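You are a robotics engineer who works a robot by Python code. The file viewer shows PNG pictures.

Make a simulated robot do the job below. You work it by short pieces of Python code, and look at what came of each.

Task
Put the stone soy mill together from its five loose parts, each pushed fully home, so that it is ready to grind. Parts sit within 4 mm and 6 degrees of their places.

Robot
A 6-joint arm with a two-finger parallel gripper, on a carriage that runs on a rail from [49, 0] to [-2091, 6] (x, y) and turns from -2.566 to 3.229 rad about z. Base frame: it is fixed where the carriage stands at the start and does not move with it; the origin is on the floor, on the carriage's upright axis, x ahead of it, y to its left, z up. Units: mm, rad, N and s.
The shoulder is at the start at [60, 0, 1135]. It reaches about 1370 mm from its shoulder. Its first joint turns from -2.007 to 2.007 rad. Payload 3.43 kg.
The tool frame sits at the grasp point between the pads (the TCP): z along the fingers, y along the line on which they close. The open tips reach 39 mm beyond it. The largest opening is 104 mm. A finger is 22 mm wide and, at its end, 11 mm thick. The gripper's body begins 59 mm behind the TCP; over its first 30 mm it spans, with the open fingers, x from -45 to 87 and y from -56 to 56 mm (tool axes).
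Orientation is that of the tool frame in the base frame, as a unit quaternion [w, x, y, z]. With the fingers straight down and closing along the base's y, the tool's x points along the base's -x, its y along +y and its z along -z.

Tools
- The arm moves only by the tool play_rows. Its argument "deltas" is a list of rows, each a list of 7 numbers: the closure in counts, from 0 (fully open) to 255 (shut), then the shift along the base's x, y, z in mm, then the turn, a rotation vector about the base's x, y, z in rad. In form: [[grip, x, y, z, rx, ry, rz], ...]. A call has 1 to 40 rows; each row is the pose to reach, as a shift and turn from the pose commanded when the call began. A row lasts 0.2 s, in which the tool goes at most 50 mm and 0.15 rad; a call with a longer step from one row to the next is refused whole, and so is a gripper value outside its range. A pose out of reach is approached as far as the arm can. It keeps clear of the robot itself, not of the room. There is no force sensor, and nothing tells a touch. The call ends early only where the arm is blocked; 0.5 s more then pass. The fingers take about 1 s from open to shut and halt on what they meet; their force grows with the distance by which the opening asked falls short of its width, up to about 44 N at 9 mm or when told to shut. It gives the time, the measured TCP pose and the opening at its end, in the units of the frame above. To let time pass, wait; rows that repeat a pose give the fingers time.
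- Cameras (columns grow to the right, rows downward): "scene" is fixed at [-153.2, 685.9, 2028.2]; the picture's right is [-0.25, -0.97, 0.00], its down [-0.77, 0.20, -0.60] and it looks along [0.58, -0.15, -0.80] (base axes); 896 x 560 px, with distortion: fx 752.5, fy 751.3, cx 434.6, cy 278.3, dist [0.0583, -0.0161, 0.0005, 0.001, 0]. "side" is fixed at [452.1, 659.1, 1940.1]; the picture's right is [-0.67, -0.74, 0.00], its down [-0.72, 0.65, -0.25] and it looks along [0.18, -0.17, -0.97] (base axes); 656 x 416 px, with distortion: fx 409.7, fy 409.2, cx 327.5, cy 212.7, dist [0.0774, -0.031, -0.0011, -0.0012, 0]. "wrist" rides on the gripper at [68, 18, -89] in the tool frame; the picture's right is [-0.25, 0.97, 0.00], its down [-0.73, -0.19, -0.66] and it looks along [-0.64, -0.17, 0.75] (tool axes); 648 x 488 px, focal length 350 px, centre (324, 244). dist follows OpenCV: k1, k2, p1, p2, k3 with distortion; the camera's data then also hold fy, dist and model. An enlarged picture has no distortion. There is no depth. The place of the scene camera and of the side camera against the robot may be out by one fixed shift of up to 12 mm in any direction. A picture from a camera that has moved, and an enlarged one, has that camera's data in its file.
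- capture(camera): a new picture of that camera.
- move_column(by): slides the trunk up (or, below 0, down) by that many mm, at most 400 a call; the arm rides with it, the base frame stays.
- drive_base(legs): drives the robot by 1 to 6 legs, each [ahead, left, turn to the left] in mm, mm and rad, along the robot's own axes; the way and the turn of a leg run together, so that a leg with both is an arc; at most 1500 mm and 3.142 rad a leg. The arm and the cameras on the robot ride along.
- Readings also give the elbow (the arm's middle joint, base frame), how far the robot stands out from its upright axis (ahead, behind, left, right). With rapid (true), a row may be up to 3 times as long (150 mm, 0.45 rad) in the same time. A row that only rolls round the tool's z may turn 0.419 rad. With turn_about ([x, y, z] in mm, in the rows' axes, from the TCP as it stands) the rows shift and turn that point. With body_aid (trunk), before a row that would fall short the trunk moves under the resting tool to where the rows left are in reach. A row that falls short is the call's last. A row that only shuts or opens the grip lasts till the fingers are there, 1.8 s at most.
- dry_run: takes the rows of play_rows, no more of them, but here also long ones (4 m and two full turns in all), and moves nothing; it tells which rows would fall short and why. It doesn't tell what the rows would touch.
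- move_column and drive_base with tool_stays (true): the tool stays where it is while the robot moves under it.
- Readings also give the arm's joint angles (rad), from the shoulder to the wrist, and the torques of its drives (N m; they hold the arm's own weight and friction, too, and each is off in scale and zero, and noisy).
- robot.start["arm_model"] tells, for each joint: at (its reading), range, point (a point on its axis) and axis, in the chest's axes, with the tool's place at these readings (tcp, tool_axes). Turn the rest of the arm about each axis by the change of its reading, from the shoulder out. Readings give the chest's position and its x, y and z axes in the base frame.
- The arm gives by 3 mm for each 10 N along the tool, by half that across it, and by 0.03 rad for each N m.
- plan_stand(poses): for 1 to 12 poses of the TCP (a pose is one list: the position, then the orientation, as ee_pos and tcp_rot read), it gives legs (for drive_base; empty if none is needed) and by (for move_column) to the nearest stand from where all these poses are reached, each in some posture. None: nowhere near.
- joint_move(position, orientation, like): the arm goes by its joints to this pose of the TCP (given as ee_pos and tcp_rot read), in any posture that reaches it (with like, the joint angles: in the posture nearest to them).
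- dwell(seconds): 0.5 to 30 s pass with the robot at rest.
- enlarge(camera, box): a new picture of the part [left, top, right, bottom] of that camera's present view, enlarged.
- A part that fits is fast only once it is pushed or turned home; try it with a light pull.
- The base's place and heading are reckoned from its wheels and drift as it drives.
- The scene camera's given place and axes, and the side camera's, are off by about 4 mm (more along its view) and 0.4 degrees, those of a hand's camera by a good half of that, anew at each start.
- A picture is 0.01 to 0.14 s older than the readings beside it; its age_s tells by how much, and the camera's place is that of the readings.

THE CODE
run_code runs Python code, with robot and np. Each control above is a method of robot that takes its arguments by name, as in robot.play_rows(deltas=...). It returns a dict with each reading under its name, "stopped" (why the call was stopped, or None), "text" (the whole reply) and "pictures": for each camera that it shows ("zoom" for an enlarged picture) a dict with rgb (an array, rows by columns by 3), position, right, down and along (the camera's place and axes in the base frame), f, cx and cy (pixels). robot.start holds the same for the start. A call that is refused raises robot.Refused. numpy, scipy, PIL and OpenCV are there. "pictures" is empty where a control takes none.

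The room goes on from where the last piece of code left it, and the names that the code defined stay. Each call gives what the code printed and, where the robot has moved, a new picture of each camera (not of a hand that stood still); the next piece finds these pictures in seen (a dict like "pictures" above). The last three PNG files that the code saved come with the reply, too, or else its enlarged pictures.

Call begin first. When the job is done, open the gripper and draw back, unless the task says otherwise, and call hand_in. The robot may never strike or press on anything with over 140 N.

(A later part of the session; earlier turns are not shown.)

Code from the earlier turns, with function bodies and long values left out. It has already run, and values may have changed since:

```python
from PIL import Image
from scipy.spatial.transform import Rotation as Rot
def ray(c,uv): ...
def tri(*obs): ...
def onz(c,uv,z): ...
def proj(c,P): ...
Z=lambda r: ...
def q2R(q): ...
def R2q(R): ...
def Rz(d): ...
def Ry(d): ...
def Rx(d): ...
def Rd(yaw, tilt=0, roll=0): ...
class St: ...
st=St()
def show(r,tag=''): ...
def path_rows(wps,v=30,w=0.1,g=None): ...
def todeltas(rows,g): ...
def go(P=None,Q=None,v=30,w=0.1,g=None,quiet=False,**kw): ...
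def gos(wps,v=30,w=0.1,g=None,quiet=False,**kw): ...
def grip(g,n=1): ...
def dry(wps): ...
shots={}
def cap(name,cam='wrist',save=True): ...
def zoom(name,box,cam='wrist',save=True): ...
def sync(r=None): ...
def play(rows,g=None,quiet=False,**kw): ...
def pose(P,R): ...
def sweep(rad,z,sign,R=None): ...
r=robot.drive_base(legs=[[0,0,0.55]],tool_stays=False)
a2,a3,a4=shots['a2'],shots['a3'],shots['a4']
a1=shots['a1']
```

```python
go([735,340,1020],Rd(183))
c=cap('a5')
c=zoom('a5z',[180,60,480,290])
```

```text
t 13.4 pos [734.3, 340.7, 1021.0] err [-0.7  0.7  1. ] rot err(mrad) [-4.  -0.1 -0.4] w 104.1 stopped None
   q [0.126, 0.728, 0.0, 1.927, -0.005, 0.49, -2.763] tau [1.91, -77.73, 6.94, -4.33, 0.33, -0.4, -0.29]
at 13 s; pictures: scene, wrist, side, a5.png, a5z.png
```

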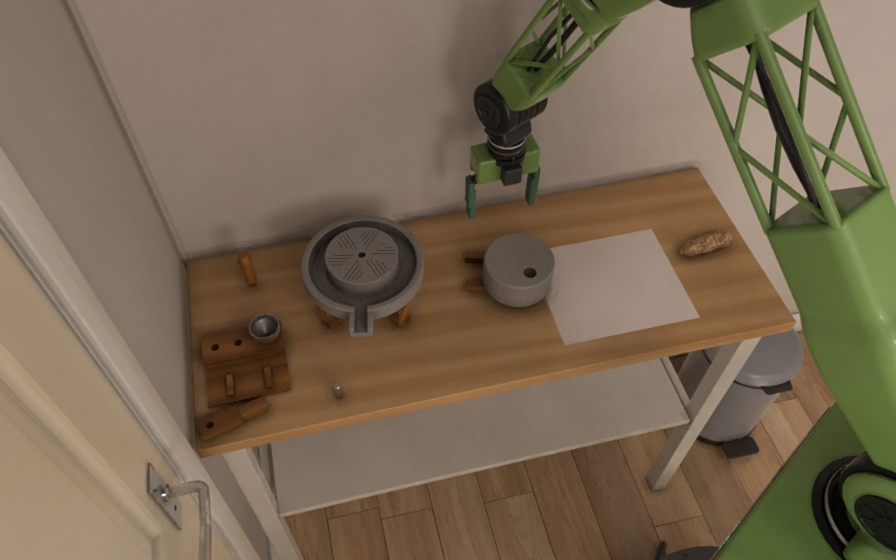

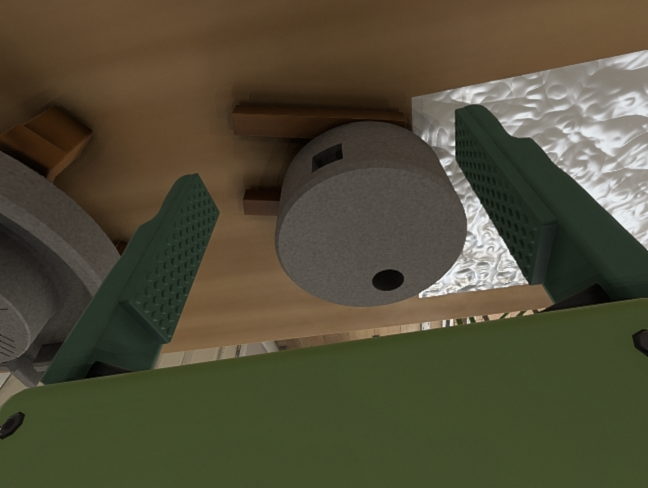

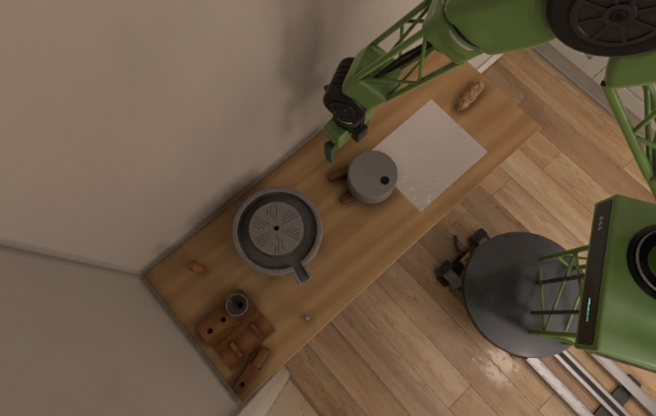

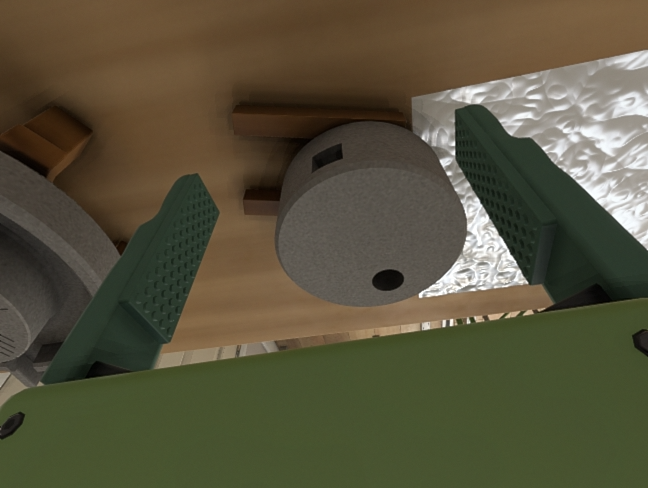

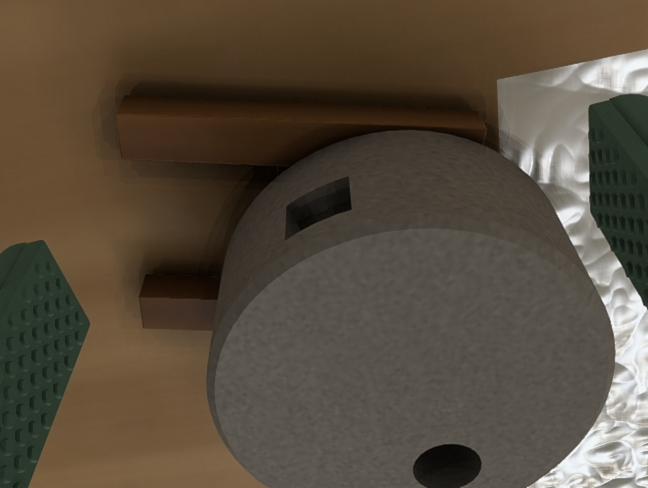

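```python
go([742,352,945],Rd(190),v=20)
c=cap('a6')
c=zoom('a6z',[230,130,430,280])
```

```text
t 14.7 pos [738.6, 351.1, 946.8] err [-3.4 -0.9  1.8] rot err(mrad) [4.  0.3 1.7] w 104.1 stopped None
   q [0.117, 0.829, 0.0, 1.918, 0.012, 0.393, -2.896] tau [2.79, -79.62, 5.52, -2.96, 0.49, -0.48, 0.13]
at 15 s; pictures: scene, wrist, side, a6.png, a6z.png
```

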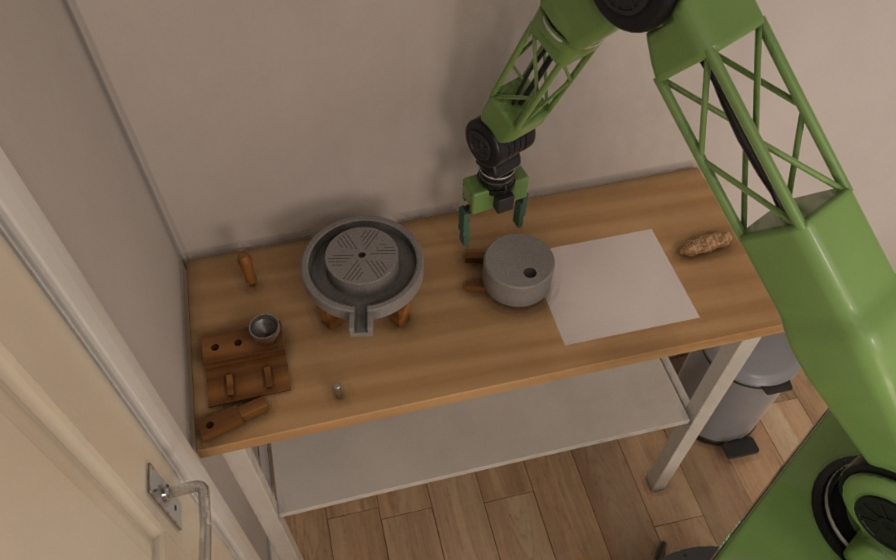

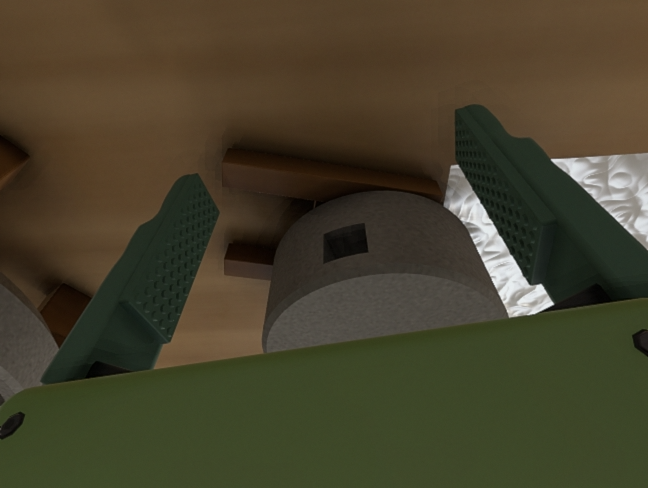

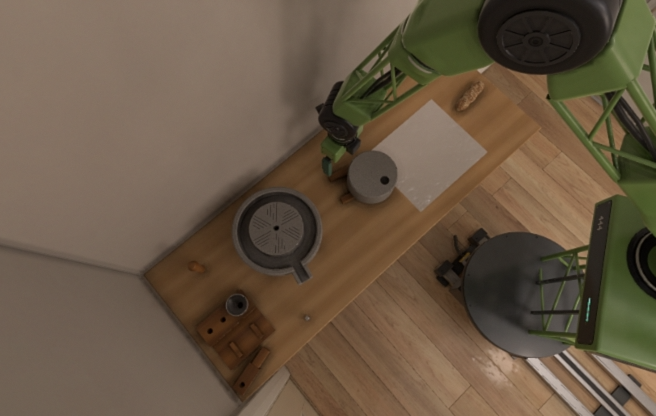

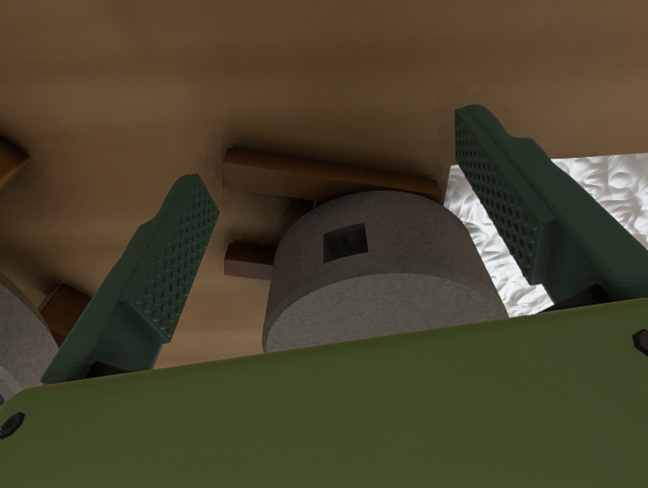

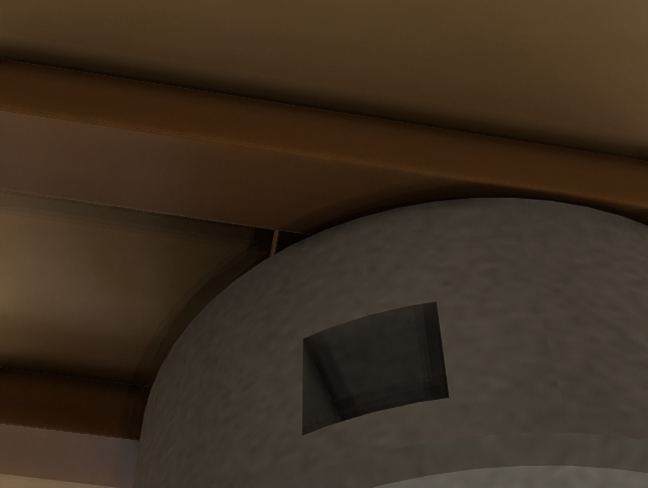

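```python
go([730,345,1040],Rd(170),v=20)
a5,a5z,a6,a6z,a4z=[shots[k] for k in ('a5','a5z','a6','a6z','a4z')]
for u,v in zip([(303,338),(436,302),(449,397),(303,434)],[(287,206),(349,177),(352,208),(285,239)]):
    print(tri((a6z,u),(a5z,v)))
print('feed',tri((a3,(433,265.5)),(a4z,(483,381)),(a2,(20,101)),(a5,(388,279.7))))
print('foil',tri((a3,(295,198)),(a4,(325,160)),(a5z,(499,79))))
print('batten top corner',tri((a5z,(121,158)),(a6,(223,185)),(a4z,(86,278))))
print('batten top corner2',tri((a5z,(117,126)),(a6,(223,162)),(a4z,(55,255))))
def circ(P):
    P=np.array(P)[:,:2];A=np.c_[2*P,np.ones(len(P))];s=np.linalg.lstsq(A,(P**2).sum(1),rcond=None)[0]
    c=s[:2];r=np.sqrt(s[2]+c@c);return c,r,np.linalg.norm(P-c,axis=1)-r
print(circ([onz(a4z,u,932.5) for u in [(183,345),(215,275),(290,222),(400,201),(500,215),(570,270),(586,330),(540,420),(400,471),(270,450)]]))
print(circ([onz(a4z,u,932.5) for u in [(446,385),(483,358),(520,378),(483,404),(460,365),(507,396)]]))
```

```text
t 16.1 pos [729.0, 346.0, 1038.7] err [-1.   1.  -1.3] rot err(mrad) [-2.2 -1.8  4.3] w 104.1 stopped None
   q [0.117, 0.703, 0.0, 1.925, -0.003, 0.511, -2.534] tau [1.83, -78.08, 5.96, -3.64, 0.56, -0.42, 0.01]
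(array([700.3, 354.2, 903.7]), array([0.8, 0.8]))
(array([705.2, 334.1, 903. ]), array([0.8, 0.8]))
(array([706.7, 334. , 925.4]), array([0.9, 0.9]))
(array([701.6, 353.9, 925.9]), array([0.8, 0.8]))
feed (array([607.8, 317.7, 932.9]), array([0.6, 0.5, 0.9, 0.9]))
foil (array([707.6, 281. , 860.2]), array([0.7, 2. , 1.5]))
batten top corner (array([713.5, 408.2, 873. ]), array([0.4, 0.6, 0.2]))
batten top corner2 (array([726.3, 404.9, 873. ]), array([2.1, 0.4, 1.9]))
(array([640. , 327.2]), np.float64(61.961101191986934), array([ 0.9, -0.2, -0.1, -0.5,  0.8, -0.1, -0.9,  0.9,  0.1, -0.9]))
(array([606.7, 318.7]), np.float64(11.571246175047557), array([ 0.2, -0.2,  0.2, -0.1, -0. , -0.1]))
at 16 s; pictures: scene, wrist, side
```

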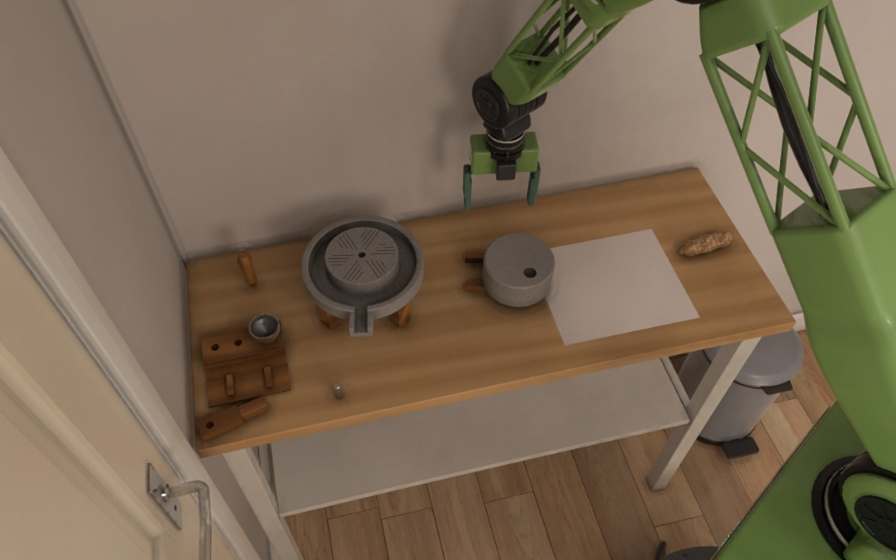

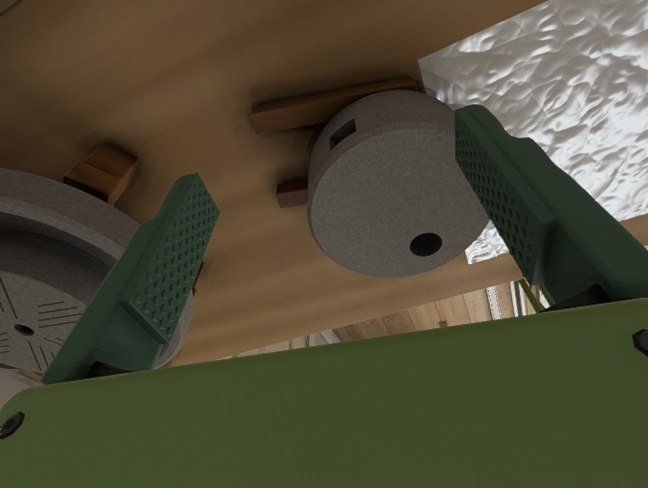

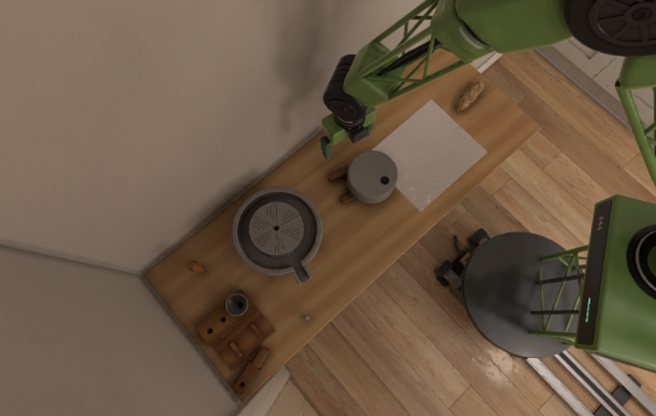

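```python
c=zoom('f1',[440,90,640,320])
c=zoom('f2',[445,115,555,225],cam='scene')
c=zoom('f3',[100,160,260,360])
```

```text
at 16 s; pictures: f1.png, f2.png, f3.png
```

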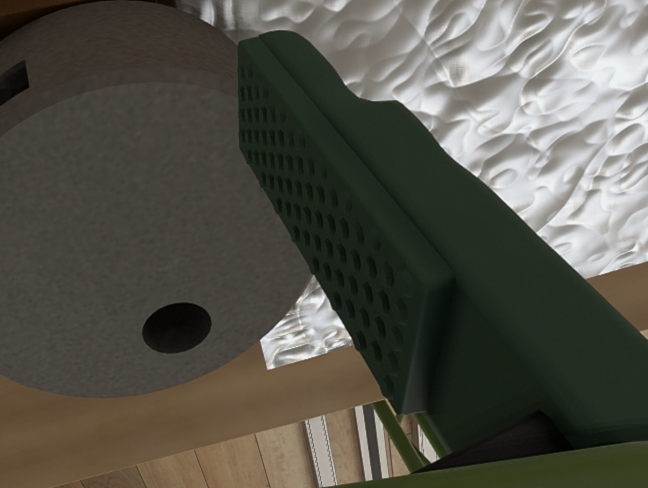

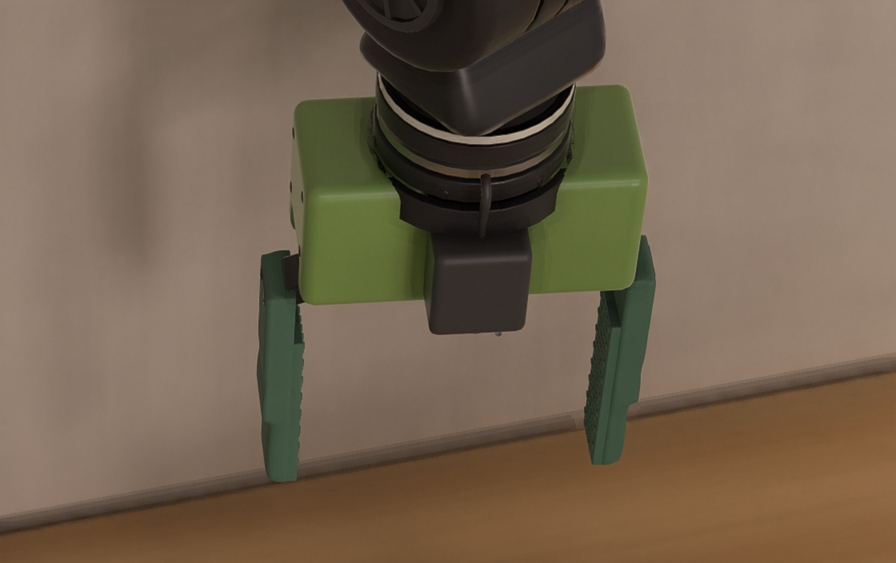

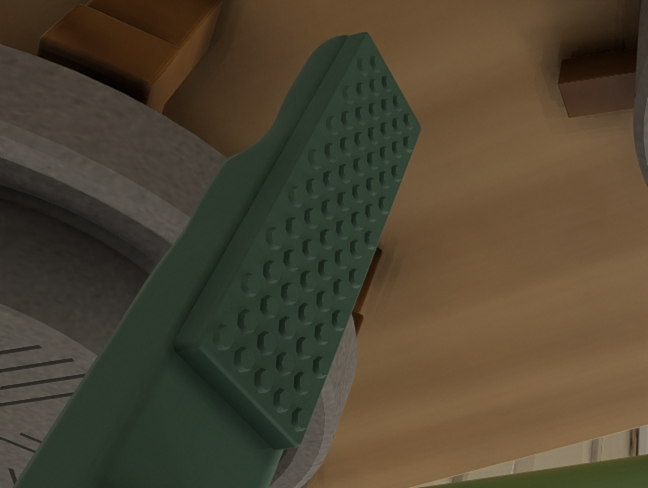

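```python
def toolcam(c):
    R=c['R'];d=dict(c)
    d['position']=R.T@(np.array(c['position'])-c['ee'])
    for k in('right','down','along'): d[k]=R.T@np.array(c[k])
    return d
def onplane(c,uv,p0,n):
    o,d=ray(c,uv);n=np.array(n,float);return o+d*((np.array(p0)-o)@n)/(d@n)
np.set_printoptions(precision=2,suppress=True,linewidth=160)
for k in ('a2','a3','a4','a5','a6','f1','f3'):
    t=toolcam(shots[k]); print(k,t['position'],t['right']*100,t['along']*100,t['f'],t['cx'],t['cy'])
t=toolcam(shots['f3'])
for uv in [(367,33),(420,128),(196,352),(298,446)]: print(onplane(t,uv,[0,-52,0],[0,1,0]))
for uv in [(345,37),(318,48),(226,160),(178,346)]: print('  side',onplane(t,uv,[11,0,0],[1,0,0]))
t=toolcam(shots['f1'])
for uv in [(239,41),(239,146),(428,287),(397,412)]: print(onplane(t,uv,[0,52,0],[0,1,0]))
for uv in [(260,36),(300,33),(357,98),(402,102),(455,278)]: print('  side',onplane(t,uv,[11,0,0],[1,0,0]))
```

```text
a2 [ 68.67  17.23 -88.16] [-25.1   96.79   0.03] [-63.54 -16.5   75.43] 349.5 324.0 244.0
a3 [ 68.52  18.67 -88.42] [-25.5   96.69  -0.14] [-63.42 -16.61  75.51] 349.5 324.0 244.0
a4 [ 68.9   17.78 -89.92] [-25.29  96.75  -0.31] [-63.55 -16.37  75.45] 349.5 324.0 244.0
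a5 [ 67.5   19.29 -89.33] [-25.31  96.75   0.1 ] [-63.59 -16.71  75.35] 349.5 324.0 244.0
a6 [ 68.36  17.5  -89.75] [-25.13  96.79   0.16] [-63.58 -16.63  75.36] 349.5 324.0 244.0
f1 [ 68.01  19.25 -88.12] [-25.31  96.74  -0.03] [-63.68 -16.64  75.28] 741.6 -39.4 326.7
f3 [ 68.01  19.25 -88.12] [-25.31  96.74  -0.03] [-63.68 -16.64  75.28] 852.8 675.4 205.0
[  8.61 -52.    43.95]
[-12.38 -52.    43.74]
[  8.56 -52.   -26.8 ]
[-12.26 -52.   -25.83]
  side [ 11.   -53.4   39.18]
  side [ 11.   -57.9   37.52]
  side [ 11.   -62.43   8.46]
  side [ 11.   -52.04 -27.88]
[13.32 52.   33.85]
[-6.65 52.   34.84]
[ 13.3   52.   -31.21]
[ -6.77  52.   -29.9 ]
  side [11.   56.82 38.94]
  side [11.   62.46 36.33]
  side [11.   61.88 11.39]
  side [11.   66.23  7.64]
  side [ 11.    56.19 -28.24]
at 16 s; pictures: none, as the robot has not moved
```

```python
def aim(name,P,half=40,cam='wrist',save=True):
    c=cap(name,cam,save=False); u=proj(c,P)[0]
    return zoom(name+'z',[u[0]-half*4/3,u[1]-half,u[0]+half*4/3,u[1]+half],cam,save)
FH=np.array([607.3,318.2,933])
go([625,322,1030],Rd(105))
go([607,310,985],Rd(105),v=15)
aim('h1',FH,45)
go([607,318,1000],Rd(15),v=15)
go([600,318,985],Rd(15),v=15)
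aim('h2',FH,45)
```

```text
t 19.0 pos [623.9, 323.4, 1029.5] err [-1.1  1.4 -0.5] rot err(mrad) [-2.8  -0.37  2.  ] w 104.1 stopped None
   q [0.08, 0.635, 0.0, 2.169, -0.009, 0.337, -1.358] tau [4.09, -68.22, 5.87, -3.22, 0.4, -0.2, -0.19]
 t 20.2 pos [606.8, 310.0, 984.3] err [-0.2  0.  -0.7] rot err(mrad) [-2.8  -0.37  4.8 ] w 104.1 stopped None
   q [0.086, 0.691, 0.0, 2.229, -0.014, 0.225, -1.358] tau [2.87, -70.34, 5.24, -1.79, 0.62, -0.29, -0.04]
 t 23.8 pos [607.2, 318.6, 998.8] err [ 0.2  0.6 -1.2] rot err(mrad) [-2.24  1.72  5.02] w 104.1 stopped None
   q [0.075, 0.67, 0.0, 2.215, 0.0, 0.258, 0.209] tau [2.32, -70.34, 4.61, -1.39, 0.52, -0.28, -0.03]
 t 24.7 pos [600.0, 318.1, 984.3] err [ 0.   0.1 -0.7] rot err(mrad) [1.72 2.24 5.02] w 104.1 stopped None
   q [0.07, 0.689, 0.0, 2.232, 0.0, 0.223, 0.213] tau [0.57, -70.71, 6.53, -0.37, 0.58, -0.33, 0.24]
at 25 s; pictures: scene, wrist, side, h1z.png, h2z.png
```

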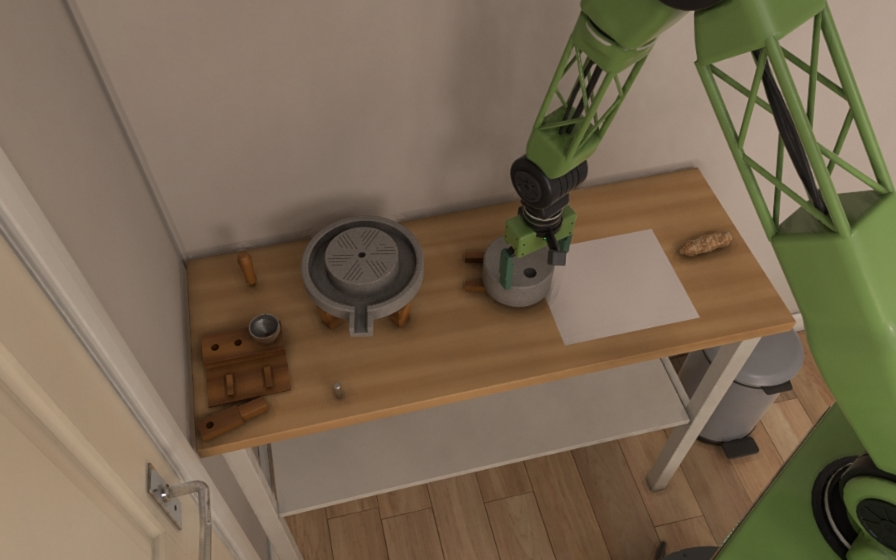

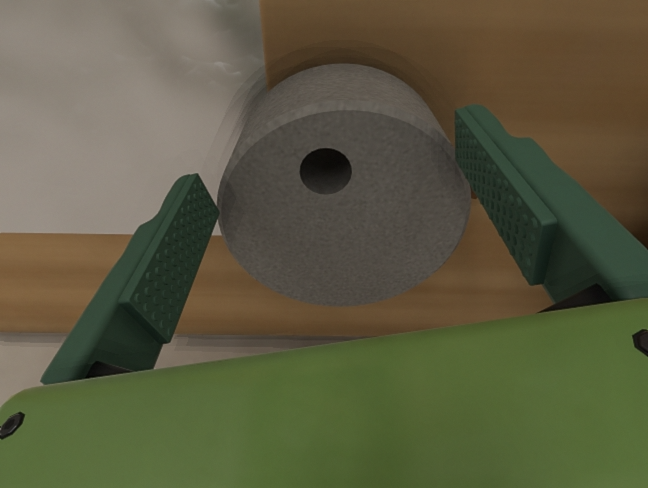

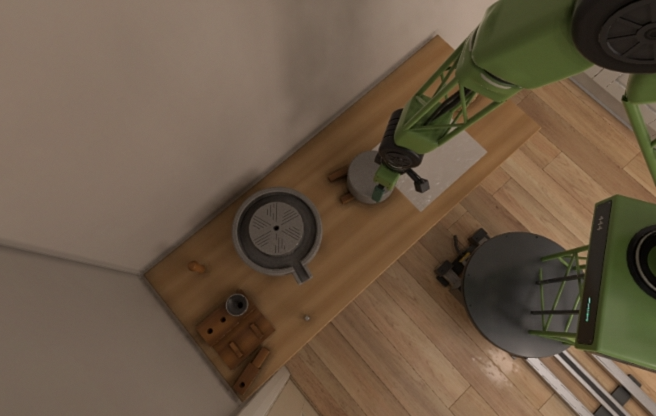

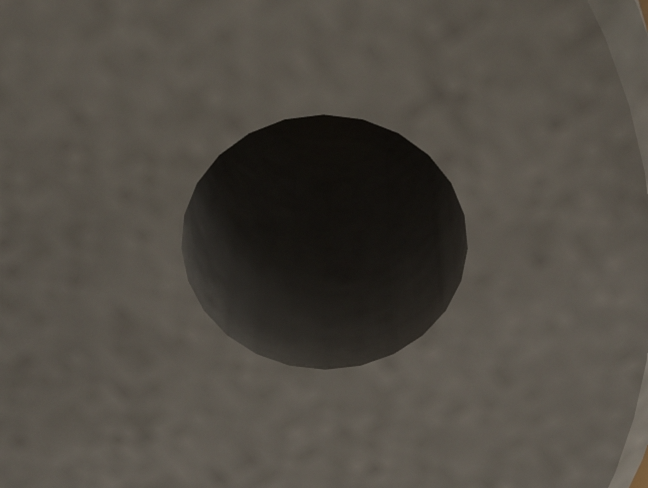

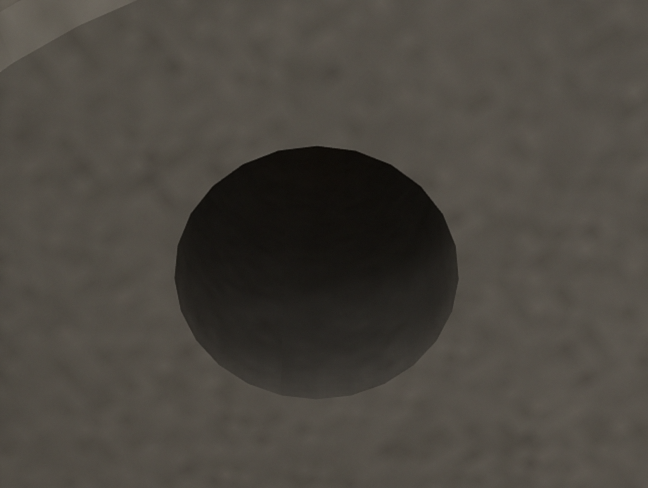

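```python
from scipy.optimize import least_squares
def fitcirc(obs,z0,fixz=False):
    def pts(z): return [np.array([onz(c,u,z) for u in us]) for c,us in obs]
    P=np.vstack(pts(z0));c0,r0,_=circ(P)
    def res(x):
        P=np.vstack(pts(z0 if fixz else x[3]));return np.linalg.norm(P[:,:2]-x[:2],axis=1)-x[2]
    s=least_squares(res,[*c0,r0,z0]);return s.x,np.std(s.fun)
h1,h1z,h2,h2z=[shots[k] for k in('h1','h1z','h2','h2z')]
u1=[(182,246),(197,183),(249,133),(325,114),(399,133),(452,183),(468,247),(448,308),(396,353),(326,369),(256,353),(202,308)]
u2=[(175,279),(190,215),(243,164),(317,146),(391,164),(443,215),(459,279),(440,340),(387,383),(316,399),(245,383),(194,340)]
print(fitcirc([(h1z,u1),(h2z,u2)],933))
print(fitcirc([(h1z,u1)],933,True),fitcirc([(h2z,u2)],933,True))
Image.fromarray(h1['rgb']).save('h1.png')
```

```text
(array([607.87, 316.83,  11.71, 936.93]), np.float64(0.5271512843363033))
(array([607.37, 318.51,  11.92, 933.  ]), np.float64(0.02530868189281297)) (array([610.59, 317.38,  12.14, 933.  ]), np.float64(0.07221079597961108))
at 25 s; pictures: h1.png
```

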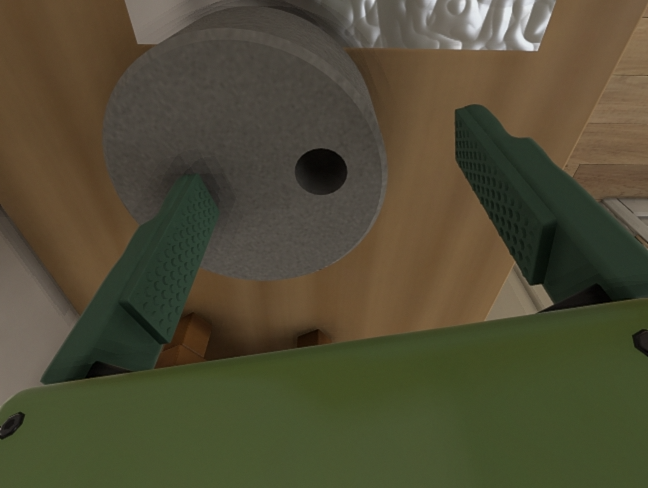

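```python
AM=robot.start['arm_model']
def fk(r):
    q=np.array(r['joint angles']);T=np.eye(4)
    for i in range(7):
        a=np.array(AM['axis'][i]);
        if np.linalg.norm(a)<.5: continue
        a=a/np.linalg.norm(a);Rm=Rot.from_rotvec(a*(q[i]-AM['at'][i])).as_matrix();p=np.array(AM['point'][i])
        M=np.eye(4);M[:3,:3]=Rm;M[:3,3]=p-Rm@p;T=T@M
    p=T[:3,:3]@np.array(AM['tcp'])+T[:3,3];R=T[:3,:3]@np.array(AM['tool_axes']).T
    C=np.array(r['chest axes']).T
    return C@p+np.array(r['chest position']),C@R
for k in ('h1','h1z','h2','h2z'):
    t=toolcam(shots[k]); print(k,shots[k]['position'],shots[k]['ee'],t['position'],t['right']*100,t['along']*100,t['f'],t['cx'],t['cy'])
print(fk(st.last)[0],st.last['ee_pos'])
for i in range(3):
    r=robot.dwell(seconds=0.5); c=robot.capture(camera='wrist'); print(r['ee_pos'],r['tcp_rot'],r['joint angles'],fk(r)[0],c['pictures']['wrist']['position'],r['joint torques'])
print(c.keys()); print(c['text'])
```

```text
h1 [ 607.   239.9 1072.8] [606.8 310.  984.3] [ 67.92  18.31 -88.3 ] [-25.2   96.77  -0.02] [-63.53 -16.53  75.44] 349.5 324.0 244.0
h1z [ 607.   239.9 1072.8] [606.8 310.  984.3] [ 67.92  18.31 -88.3 ] [-25.2   96.77  -0.02] [-63.53 -16.53  75.44] 1887.4 340.2 632.8
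h2 [ 530.1  315.8 1076. ] [600.  318.1 984.3] [ 68.19  16.42 -91.55] [-25.23  96.76   0.27] [-63.52 -16.77  75.4 ] 349.5 324.0 244.0
h2z [ 530.1  315.8 1076. ] [600.  318.1 984.3] [ 68.19  16.42 -91.55] [-25.23  96.76   0.27] [-63.52 -16.77  75.4 ] 1887.4 307.8 665.2
[601.07 317.77 984.59] [600.0, 318.1, 984.3]
[600.0, 318.2, 984.3] [-0.001, -0.133, 0.991, 0.001] [0.07, 0.688, 0.0, 2.232, 0.0, 0.223, 0.213] [601.39 317.92 985.07] [ 530.2  315.9 1076. ] [2.23, -69.48, 3.77, -2.12, 0.6, -0.27, 0.12]
[600.0, 318.2, 984.3] [-0.001, -0.133, 0.991, 0.001] [0.07, 0.688, 0.0, 2.232, 0.002, 0.223, 0.213] [601.35 318.01 985.07] [ 530.2  315.9 1076. ] [0.45, -68.17, 4.7, 0.76, 0.6, -0.42, -0.11]
[600.0, 318.2, 984.3] [-0.001, -0.133, 0.991, 0.001] [0.07, 0.688, 0.0, 2.232, 0.0, 0.223, 0.213] [601.39 317.92 985.07] [ 530.2  315.9 1076. ] [1.88, -69.35, 5.44, -0.3, 0.43, -0.34, -0.27]
dict_keys(['stopped', 'text', 'taken', 'pictures'])
taken
at 26 s; pictures: scene, wrist, side
```

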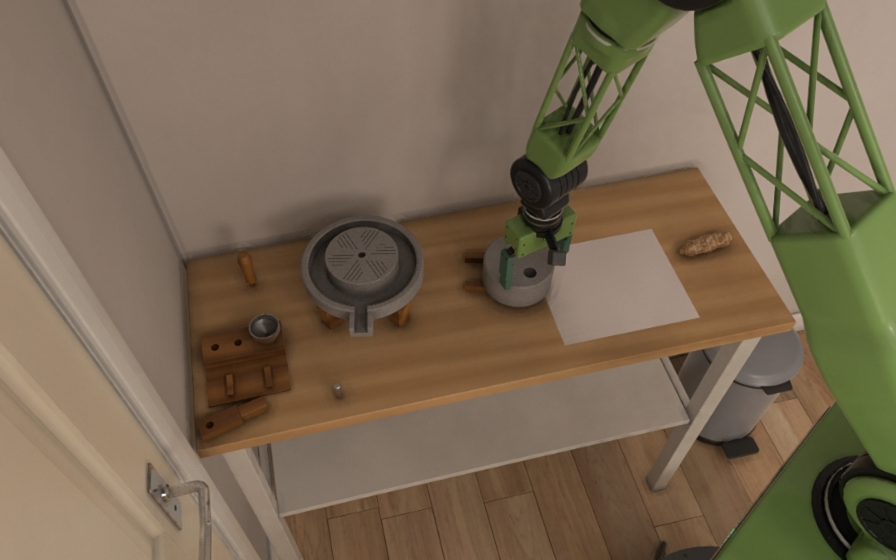

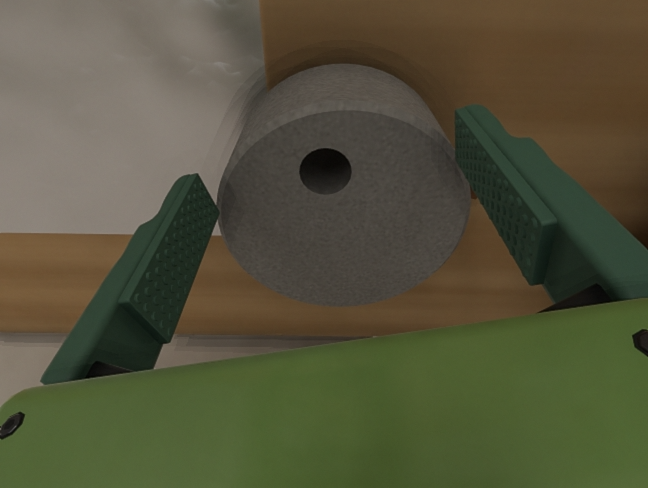

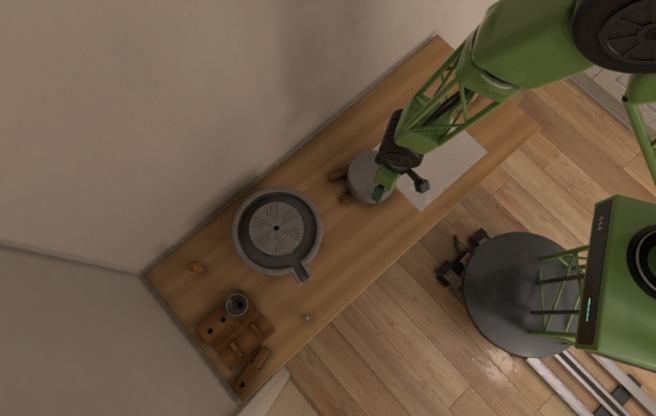

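```python
LOG=[]
MOUNT_P=np.array([68.2,18.1,-89.0])
_ax=np.mean([np.array([toolcam(shots[k])[a] for a in('right','down','along')]).T for k in('a2','a3','a4','a5','a6','h1','h2')],0)
U,_,Vt=np.linalg.svd(_ax); MOUNT_R=U@Vt
def cap(name,cam='wrist',save=True):
    r=robot.capture(camera=cam); c=dict(r['pictures'][cam])
    c['rd']={k:v for k,v in st.last.items() if k!='pictures'}
    c['ee']=np.array(st.last['ee_pos'],float); c['R']=q2R(st.last['tcp_rot']); c['cam']=cam; c['cmd']=(st.p.copy(),st.R.copy()); shots[name]=c
    if cam=='wrist': LOG.append(c)
    if save: Image.fromarray(c['rgb']).save(name+'.png')
    return c
def zoom(name,box,cam='wrist',save=True):
    r=robot.enlarge(camera=cam,box=[int(round(b)) for b in box]); c=dict(r['pictures']['zoom'])
    c['rd']={k:v for k,v in st.last.items() if k!='pictures'}
    c['ee']=np.array(st.last['ee_pos'],float); c['R']=q2R(st.last['tcp_rot']); c['cam']=cam; shots[name]=c
    if save: Image.fromarray(c['rgb']).save(name+'.png')
    return c
def aim(name,P,half=40,cam='wrist',save=True):
    c=cap(name,cam,save=False); u=proj(c,P)[0]; H,W=c['rgb'].shape[:2]; hx=half*W/H
    u=[np.clip(u[0],hx,W-hx),np.clip(u[1],half,H-half)]
    return zoom(name+'z',[u[0]-hx,u[1]-half,u[0]+hx,u[1]+half],cam,save)
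go([620,450,1120],Rd(30))
h=0.552
r=robot.drive_base(legs=[[-80*np.cos(h),80*np.sin(h),0],[0,0,0.135]]); print(r['text']); sync(r)
```

```text
t 28.0 pos [621.0, 451.7, 1117.9] err [ 1.   1.7 -2.1] rot err(mrad) [-4.9   2.83  0.31] w 104.1 stopped None
   q [-0.086, 0.574, 0.0, 1.977, -0.007, 0.593, 0.119] tau [2.13, -71.05, 2.31, -4.66, 0.47, -0.41, -0.1]
clock: 29.9
ee_pos: [473.1, 528.5, 1119.0]
tcp_rot: [0.0, -0.323, 0.946, -0.002]
width: 104.1
joint angles: [-0.084, 0.572, 0.0, 1.979, -0.005, 0.593, 0.119]
joint torques: [2.71, -66.28, 4.49, -4.62, 0.47, -0.57, -0.32]
elbow: [263.4, 326.6, 1690.9]
trunk travel left (down, up): [-750.0, 240.0]
robot x, y, heading: [-78.6, 1.6, 0.686]
stands out: [828.0, 1816.0, 1526.0, 333.0]
chest position: [-81.7, -0.5, 1134.8]
chest axes: [[0.7745, 0.6326, 0.0002], [-0.6326, 0.7745, 0.0001], [-0.0001, -0.0002, 1.0]]
at 30 s; pictures: scene, wrist, side
```

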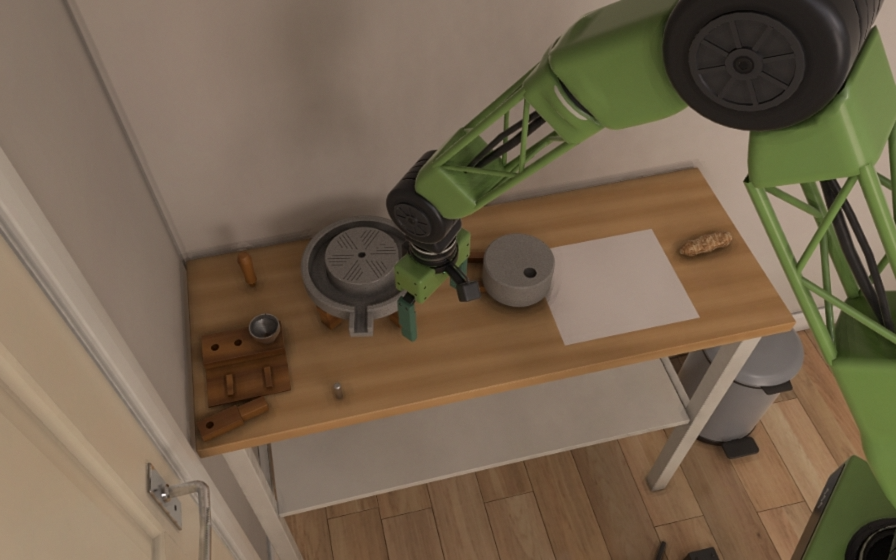

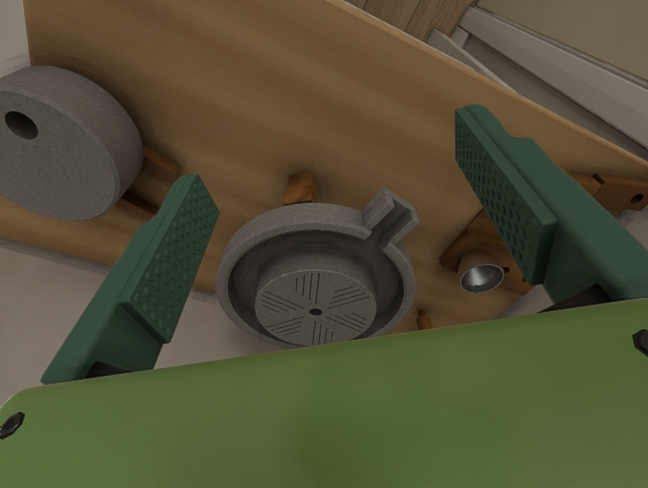

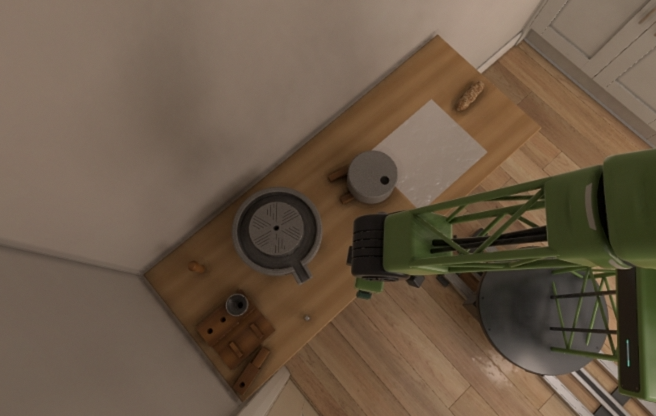

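```python
BH=np.array([685,608,984.])
go([670,595,1100],Rd(40))
for i,(yaw,z,back) in enumerate([(40,1040,0),(-50,1040,0),(-110,1040,10),(130,1040,0),(130,1120,60),(40,1120,60)]):
    d=np.array([np.cos(np.radians(yaw)),np.sin(np.radians(yaw)),0])
    go([*(BH-d*back)[:2],z],Rd(yaw),w=0.12)
    aim('b%d'%i,BH,41,save=False)
Image.fromarray(np.vstack([np.hstack([shots['b%dz'%i]['rgb'] for i in (j,j+1)]) for j in (0,2,4)])).save('m.png')
Image.fromarray(shots['b0']['rgb']).save('b0.png')
```

```text
t 31.8 pos [668.7, 596.2, 1098.9] err [-1.3  1.2 -1.1] rot err(mrad) [ 0.51  4.44 -2.13] w 104.1 stopped None
   q [0.014, 0.794, 0.0, 1.504, 0.003, 0.841, -0.028] tau [1.23, -85.93, 3.72, -6.9, 0.35, -0.26, -0.1]
 t 32.8 pos [684.0, 609.0, 1039.7] err [-1.   1.  -0.3] rot err(mrad) [ 1.2   2.56 -2.13] w 104.1 stopped None
   q [0.014, 0.871, 0.0, 1.478, 0.003, 0.792, -0.028] tau [0.26, -90.4, 5.23, -4.69, 0.6, -0.28, 0.1]
 t 36.2 pos [684.4, 608.9, 1039.4] err [-0.6  0.9 -0.6] rot err(mrad) [ 0.   -0.    0.86] w 104.1 stopped None
   q [0.016, 0.873, 0.0, 1.475, 0.0, 0.794, 1.543] tau [1.81, -92.09, 6.8, -8.65, 0.3, -0.61, 0.04]
 t 38.4 pos [687.6, 618.8, 1039.0] err [-0.82  1.4  -1.  ] rot err(mrad) [-1.15  1.64 -1.92] w 104.1 stopped None
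   q [0.009, 0.883, 0.0, 1.449, 0.002, 0.812, 2.597] tau [2.74, -91.01, 4.89, -7.47, 0.6, -0.37, -0.34]
STOPPED/SHORT clock: 39.8
ee_pos: [688.7, 614.4, 1039.1]
tcp_rot: [-0.012, 0.926, 0.378, -0.003]
width: 104.1
joint angles: [0.017, 0.88, 0.0, 1.456, 0.033, 0.805, 3.011]
joint torques: [2.6, -91.55, 7.02, -6.88, 0.54, -0.34, 0.18]
elbow: [402.3, 385.2, 1541.9]
out of reach, approached as far as the arm can: row 5 (row 5: joint 6 at its end (1 is at the shoulder); short by 2.0 mm and 0.14 rad)
joints allow a turn about the tool's z of: [0.0, -5.934]
trunk travel left (down, up): [-750.0, 240.0]
robot x, y, heading: [-78.6, 1.5, 0.687]
stands out: [1082.0, 1815.0, 1527.0, 333.0]
chest position: [-81.6, -0.2, 1134.8]
chest axes: [[0.7742, 0.6329, -0.0001], [-0.6329, 0.7742, -0.0001], [0.0, 0.0001, 1.0]]
 t 39.8 pos [688.7, 614.4, 1039.1] err [ 3.7  6.4 -0.9] rot err(mrad) [  27.26   -5.28 1647.7 ] w 104.1 stopped None
   q [0.017, 0.88, 0.0, 1.456, 0.033, 0.805, 3.011] tau [2.6, -91.55, 7.02, -6.88, 0.54, -0.34, 0.18]
Traceback (most recent call last):
  File "code20", line 6, in <module>
    go([*(BH-d*back)[:2],z],Rd(yaw),w=0.12)
    ~~^^^^^^^^^^^^^^^^^^^^^^^^^^^^^^^^^^^^^
  File "code4", line 50, in go
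    return play(path_rows([(P,Q)],v,w),g,quiet,**kw)
  File "code5", line 18, in play
    raise RuntimeError('stopped')
RuntimeError: stopped
at 40 s; pictures: scene, wrist, side, 099_zoom.png, 102_zoom.png, 105_zoom.png
```

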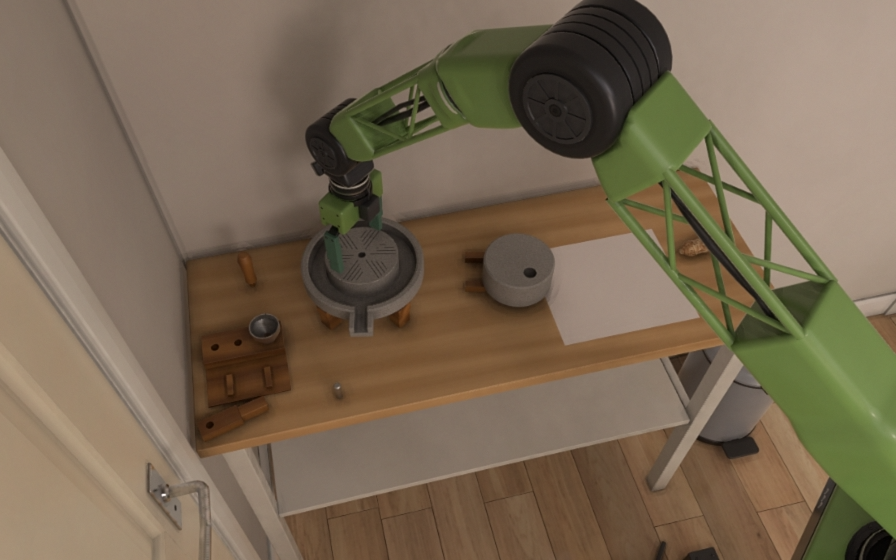

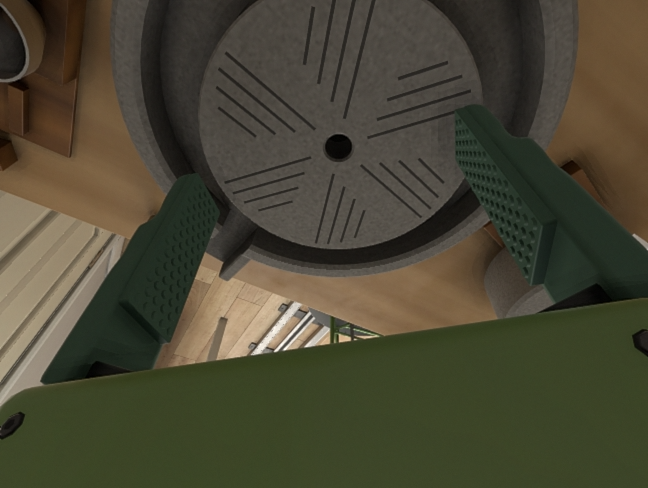

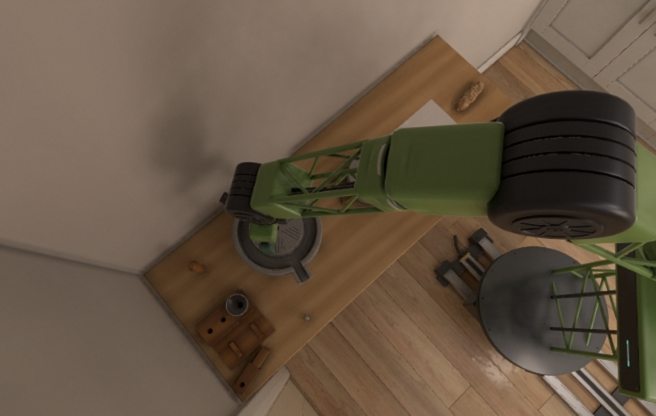

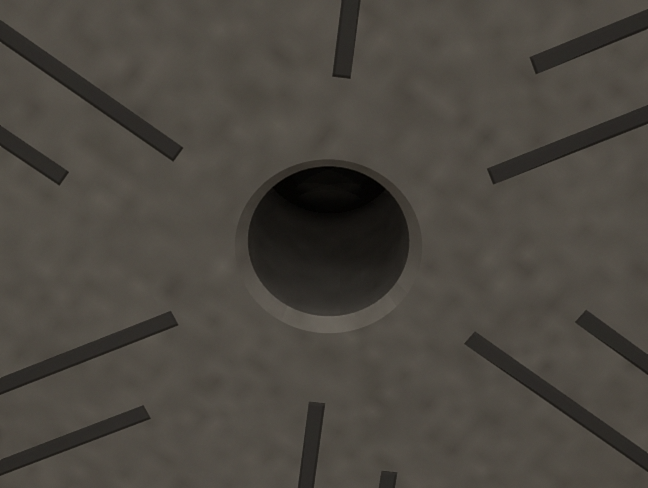

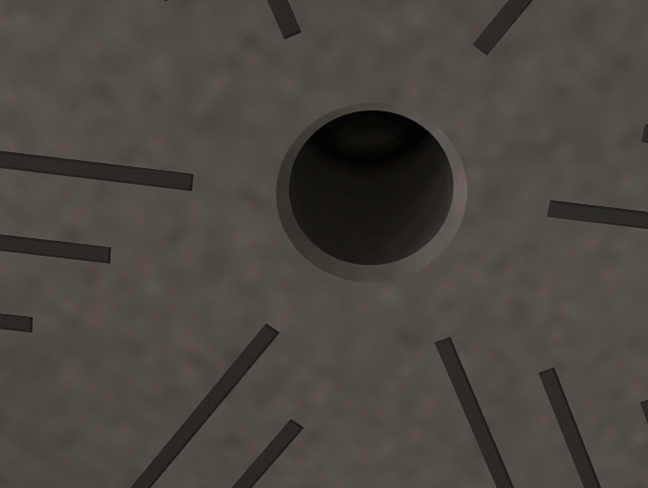

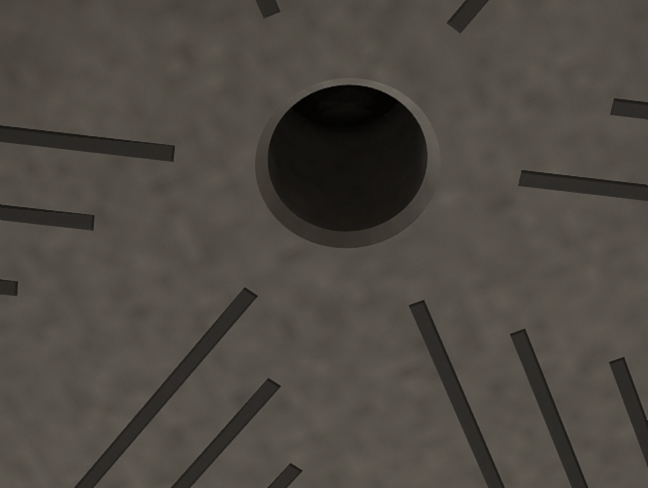

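```python
def curyaw():
    x=st.R[:,0]; y=np.degrees(np.arctan2(-x[1],-x[0]))
    return (y-40+180)%360-180+40
def goy(P,yaw,tilt=0,v=30,w=0.12,**kw):
    y0=curyaw(); P=st.p.copy() if P is None else np.array(P,float); n=int(np.ceil(abs(yaw-y0)/100)) or 1
    wps=[(st.p+(P-st.p)*i/n,Rd(y0+(yaw-y0)*i/n,tilt*i/n if n>1 else tilt)) for i in range(1,n+1)]
    return gos(wps,v=v,w=w,**kw)
for i,(yaw,z,back) in zip((3,4,5),[(130,1040,0),(130,1120,60),(40,1120,60)]):
    d=np.array([np.cos(np.radians(yaw)),np.sin(np.radians(yaw)),0])
    goy([*(BH-d*back)[:2],z],yaw)
    aim('b%d'%i,BH,41,save=False)
Image.fromarray(np.vstack([np.hstack([shots['b%dz'%i]['rgb'] for i in (j,j+1)]) for j in (0,2,4)])).save('m.png')
Image.fromarray(shots['b0']['rgb']).save('b0.png')
```

```text
t 48.5 pos [684.8, 606.6, 1041.8] err [-0.2 -1.4  1.8] rot err(mrad) [4.47 0.12 1.71] w 104.1 stopped None
   q [0.017, 0.869, 0.0, 1.478, 0.002, 0.792, -1.604] tau [1.17, -91.13, 5.76, -6.42, 0.68, -0.32, -0.1]
 t 49.7 pos [722.9, 562.1, 1121.8] err [-0.67  0.06  1.8 ] rot err(mrad) [4.47 0.12 0.86] w 104.1 stopped None
   q [0.08, 0.803, 0.0, 1.424, 0.003, 0.913, -1.667] tau [4.18, -90.55, 6.49, -8.27, 0.45, -0.15, 0.08]
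 t 52.9 pos [639.4, 568.5, 1120.7] err [ 0.36 -0.93  0.7 ] rot err(mrad) [-3.25  3.07  1.63] w 104.1 stopped None
   q [0.017, 0.73, 0.0, 1.604, 0.0, 0.81, -0.03] tau [2.17, -84.1, 3.92, -8.37, 0.56, 0.03, 0.17]
at 53 s; pictures: scene, wrist, side, m.png, b0.png
```

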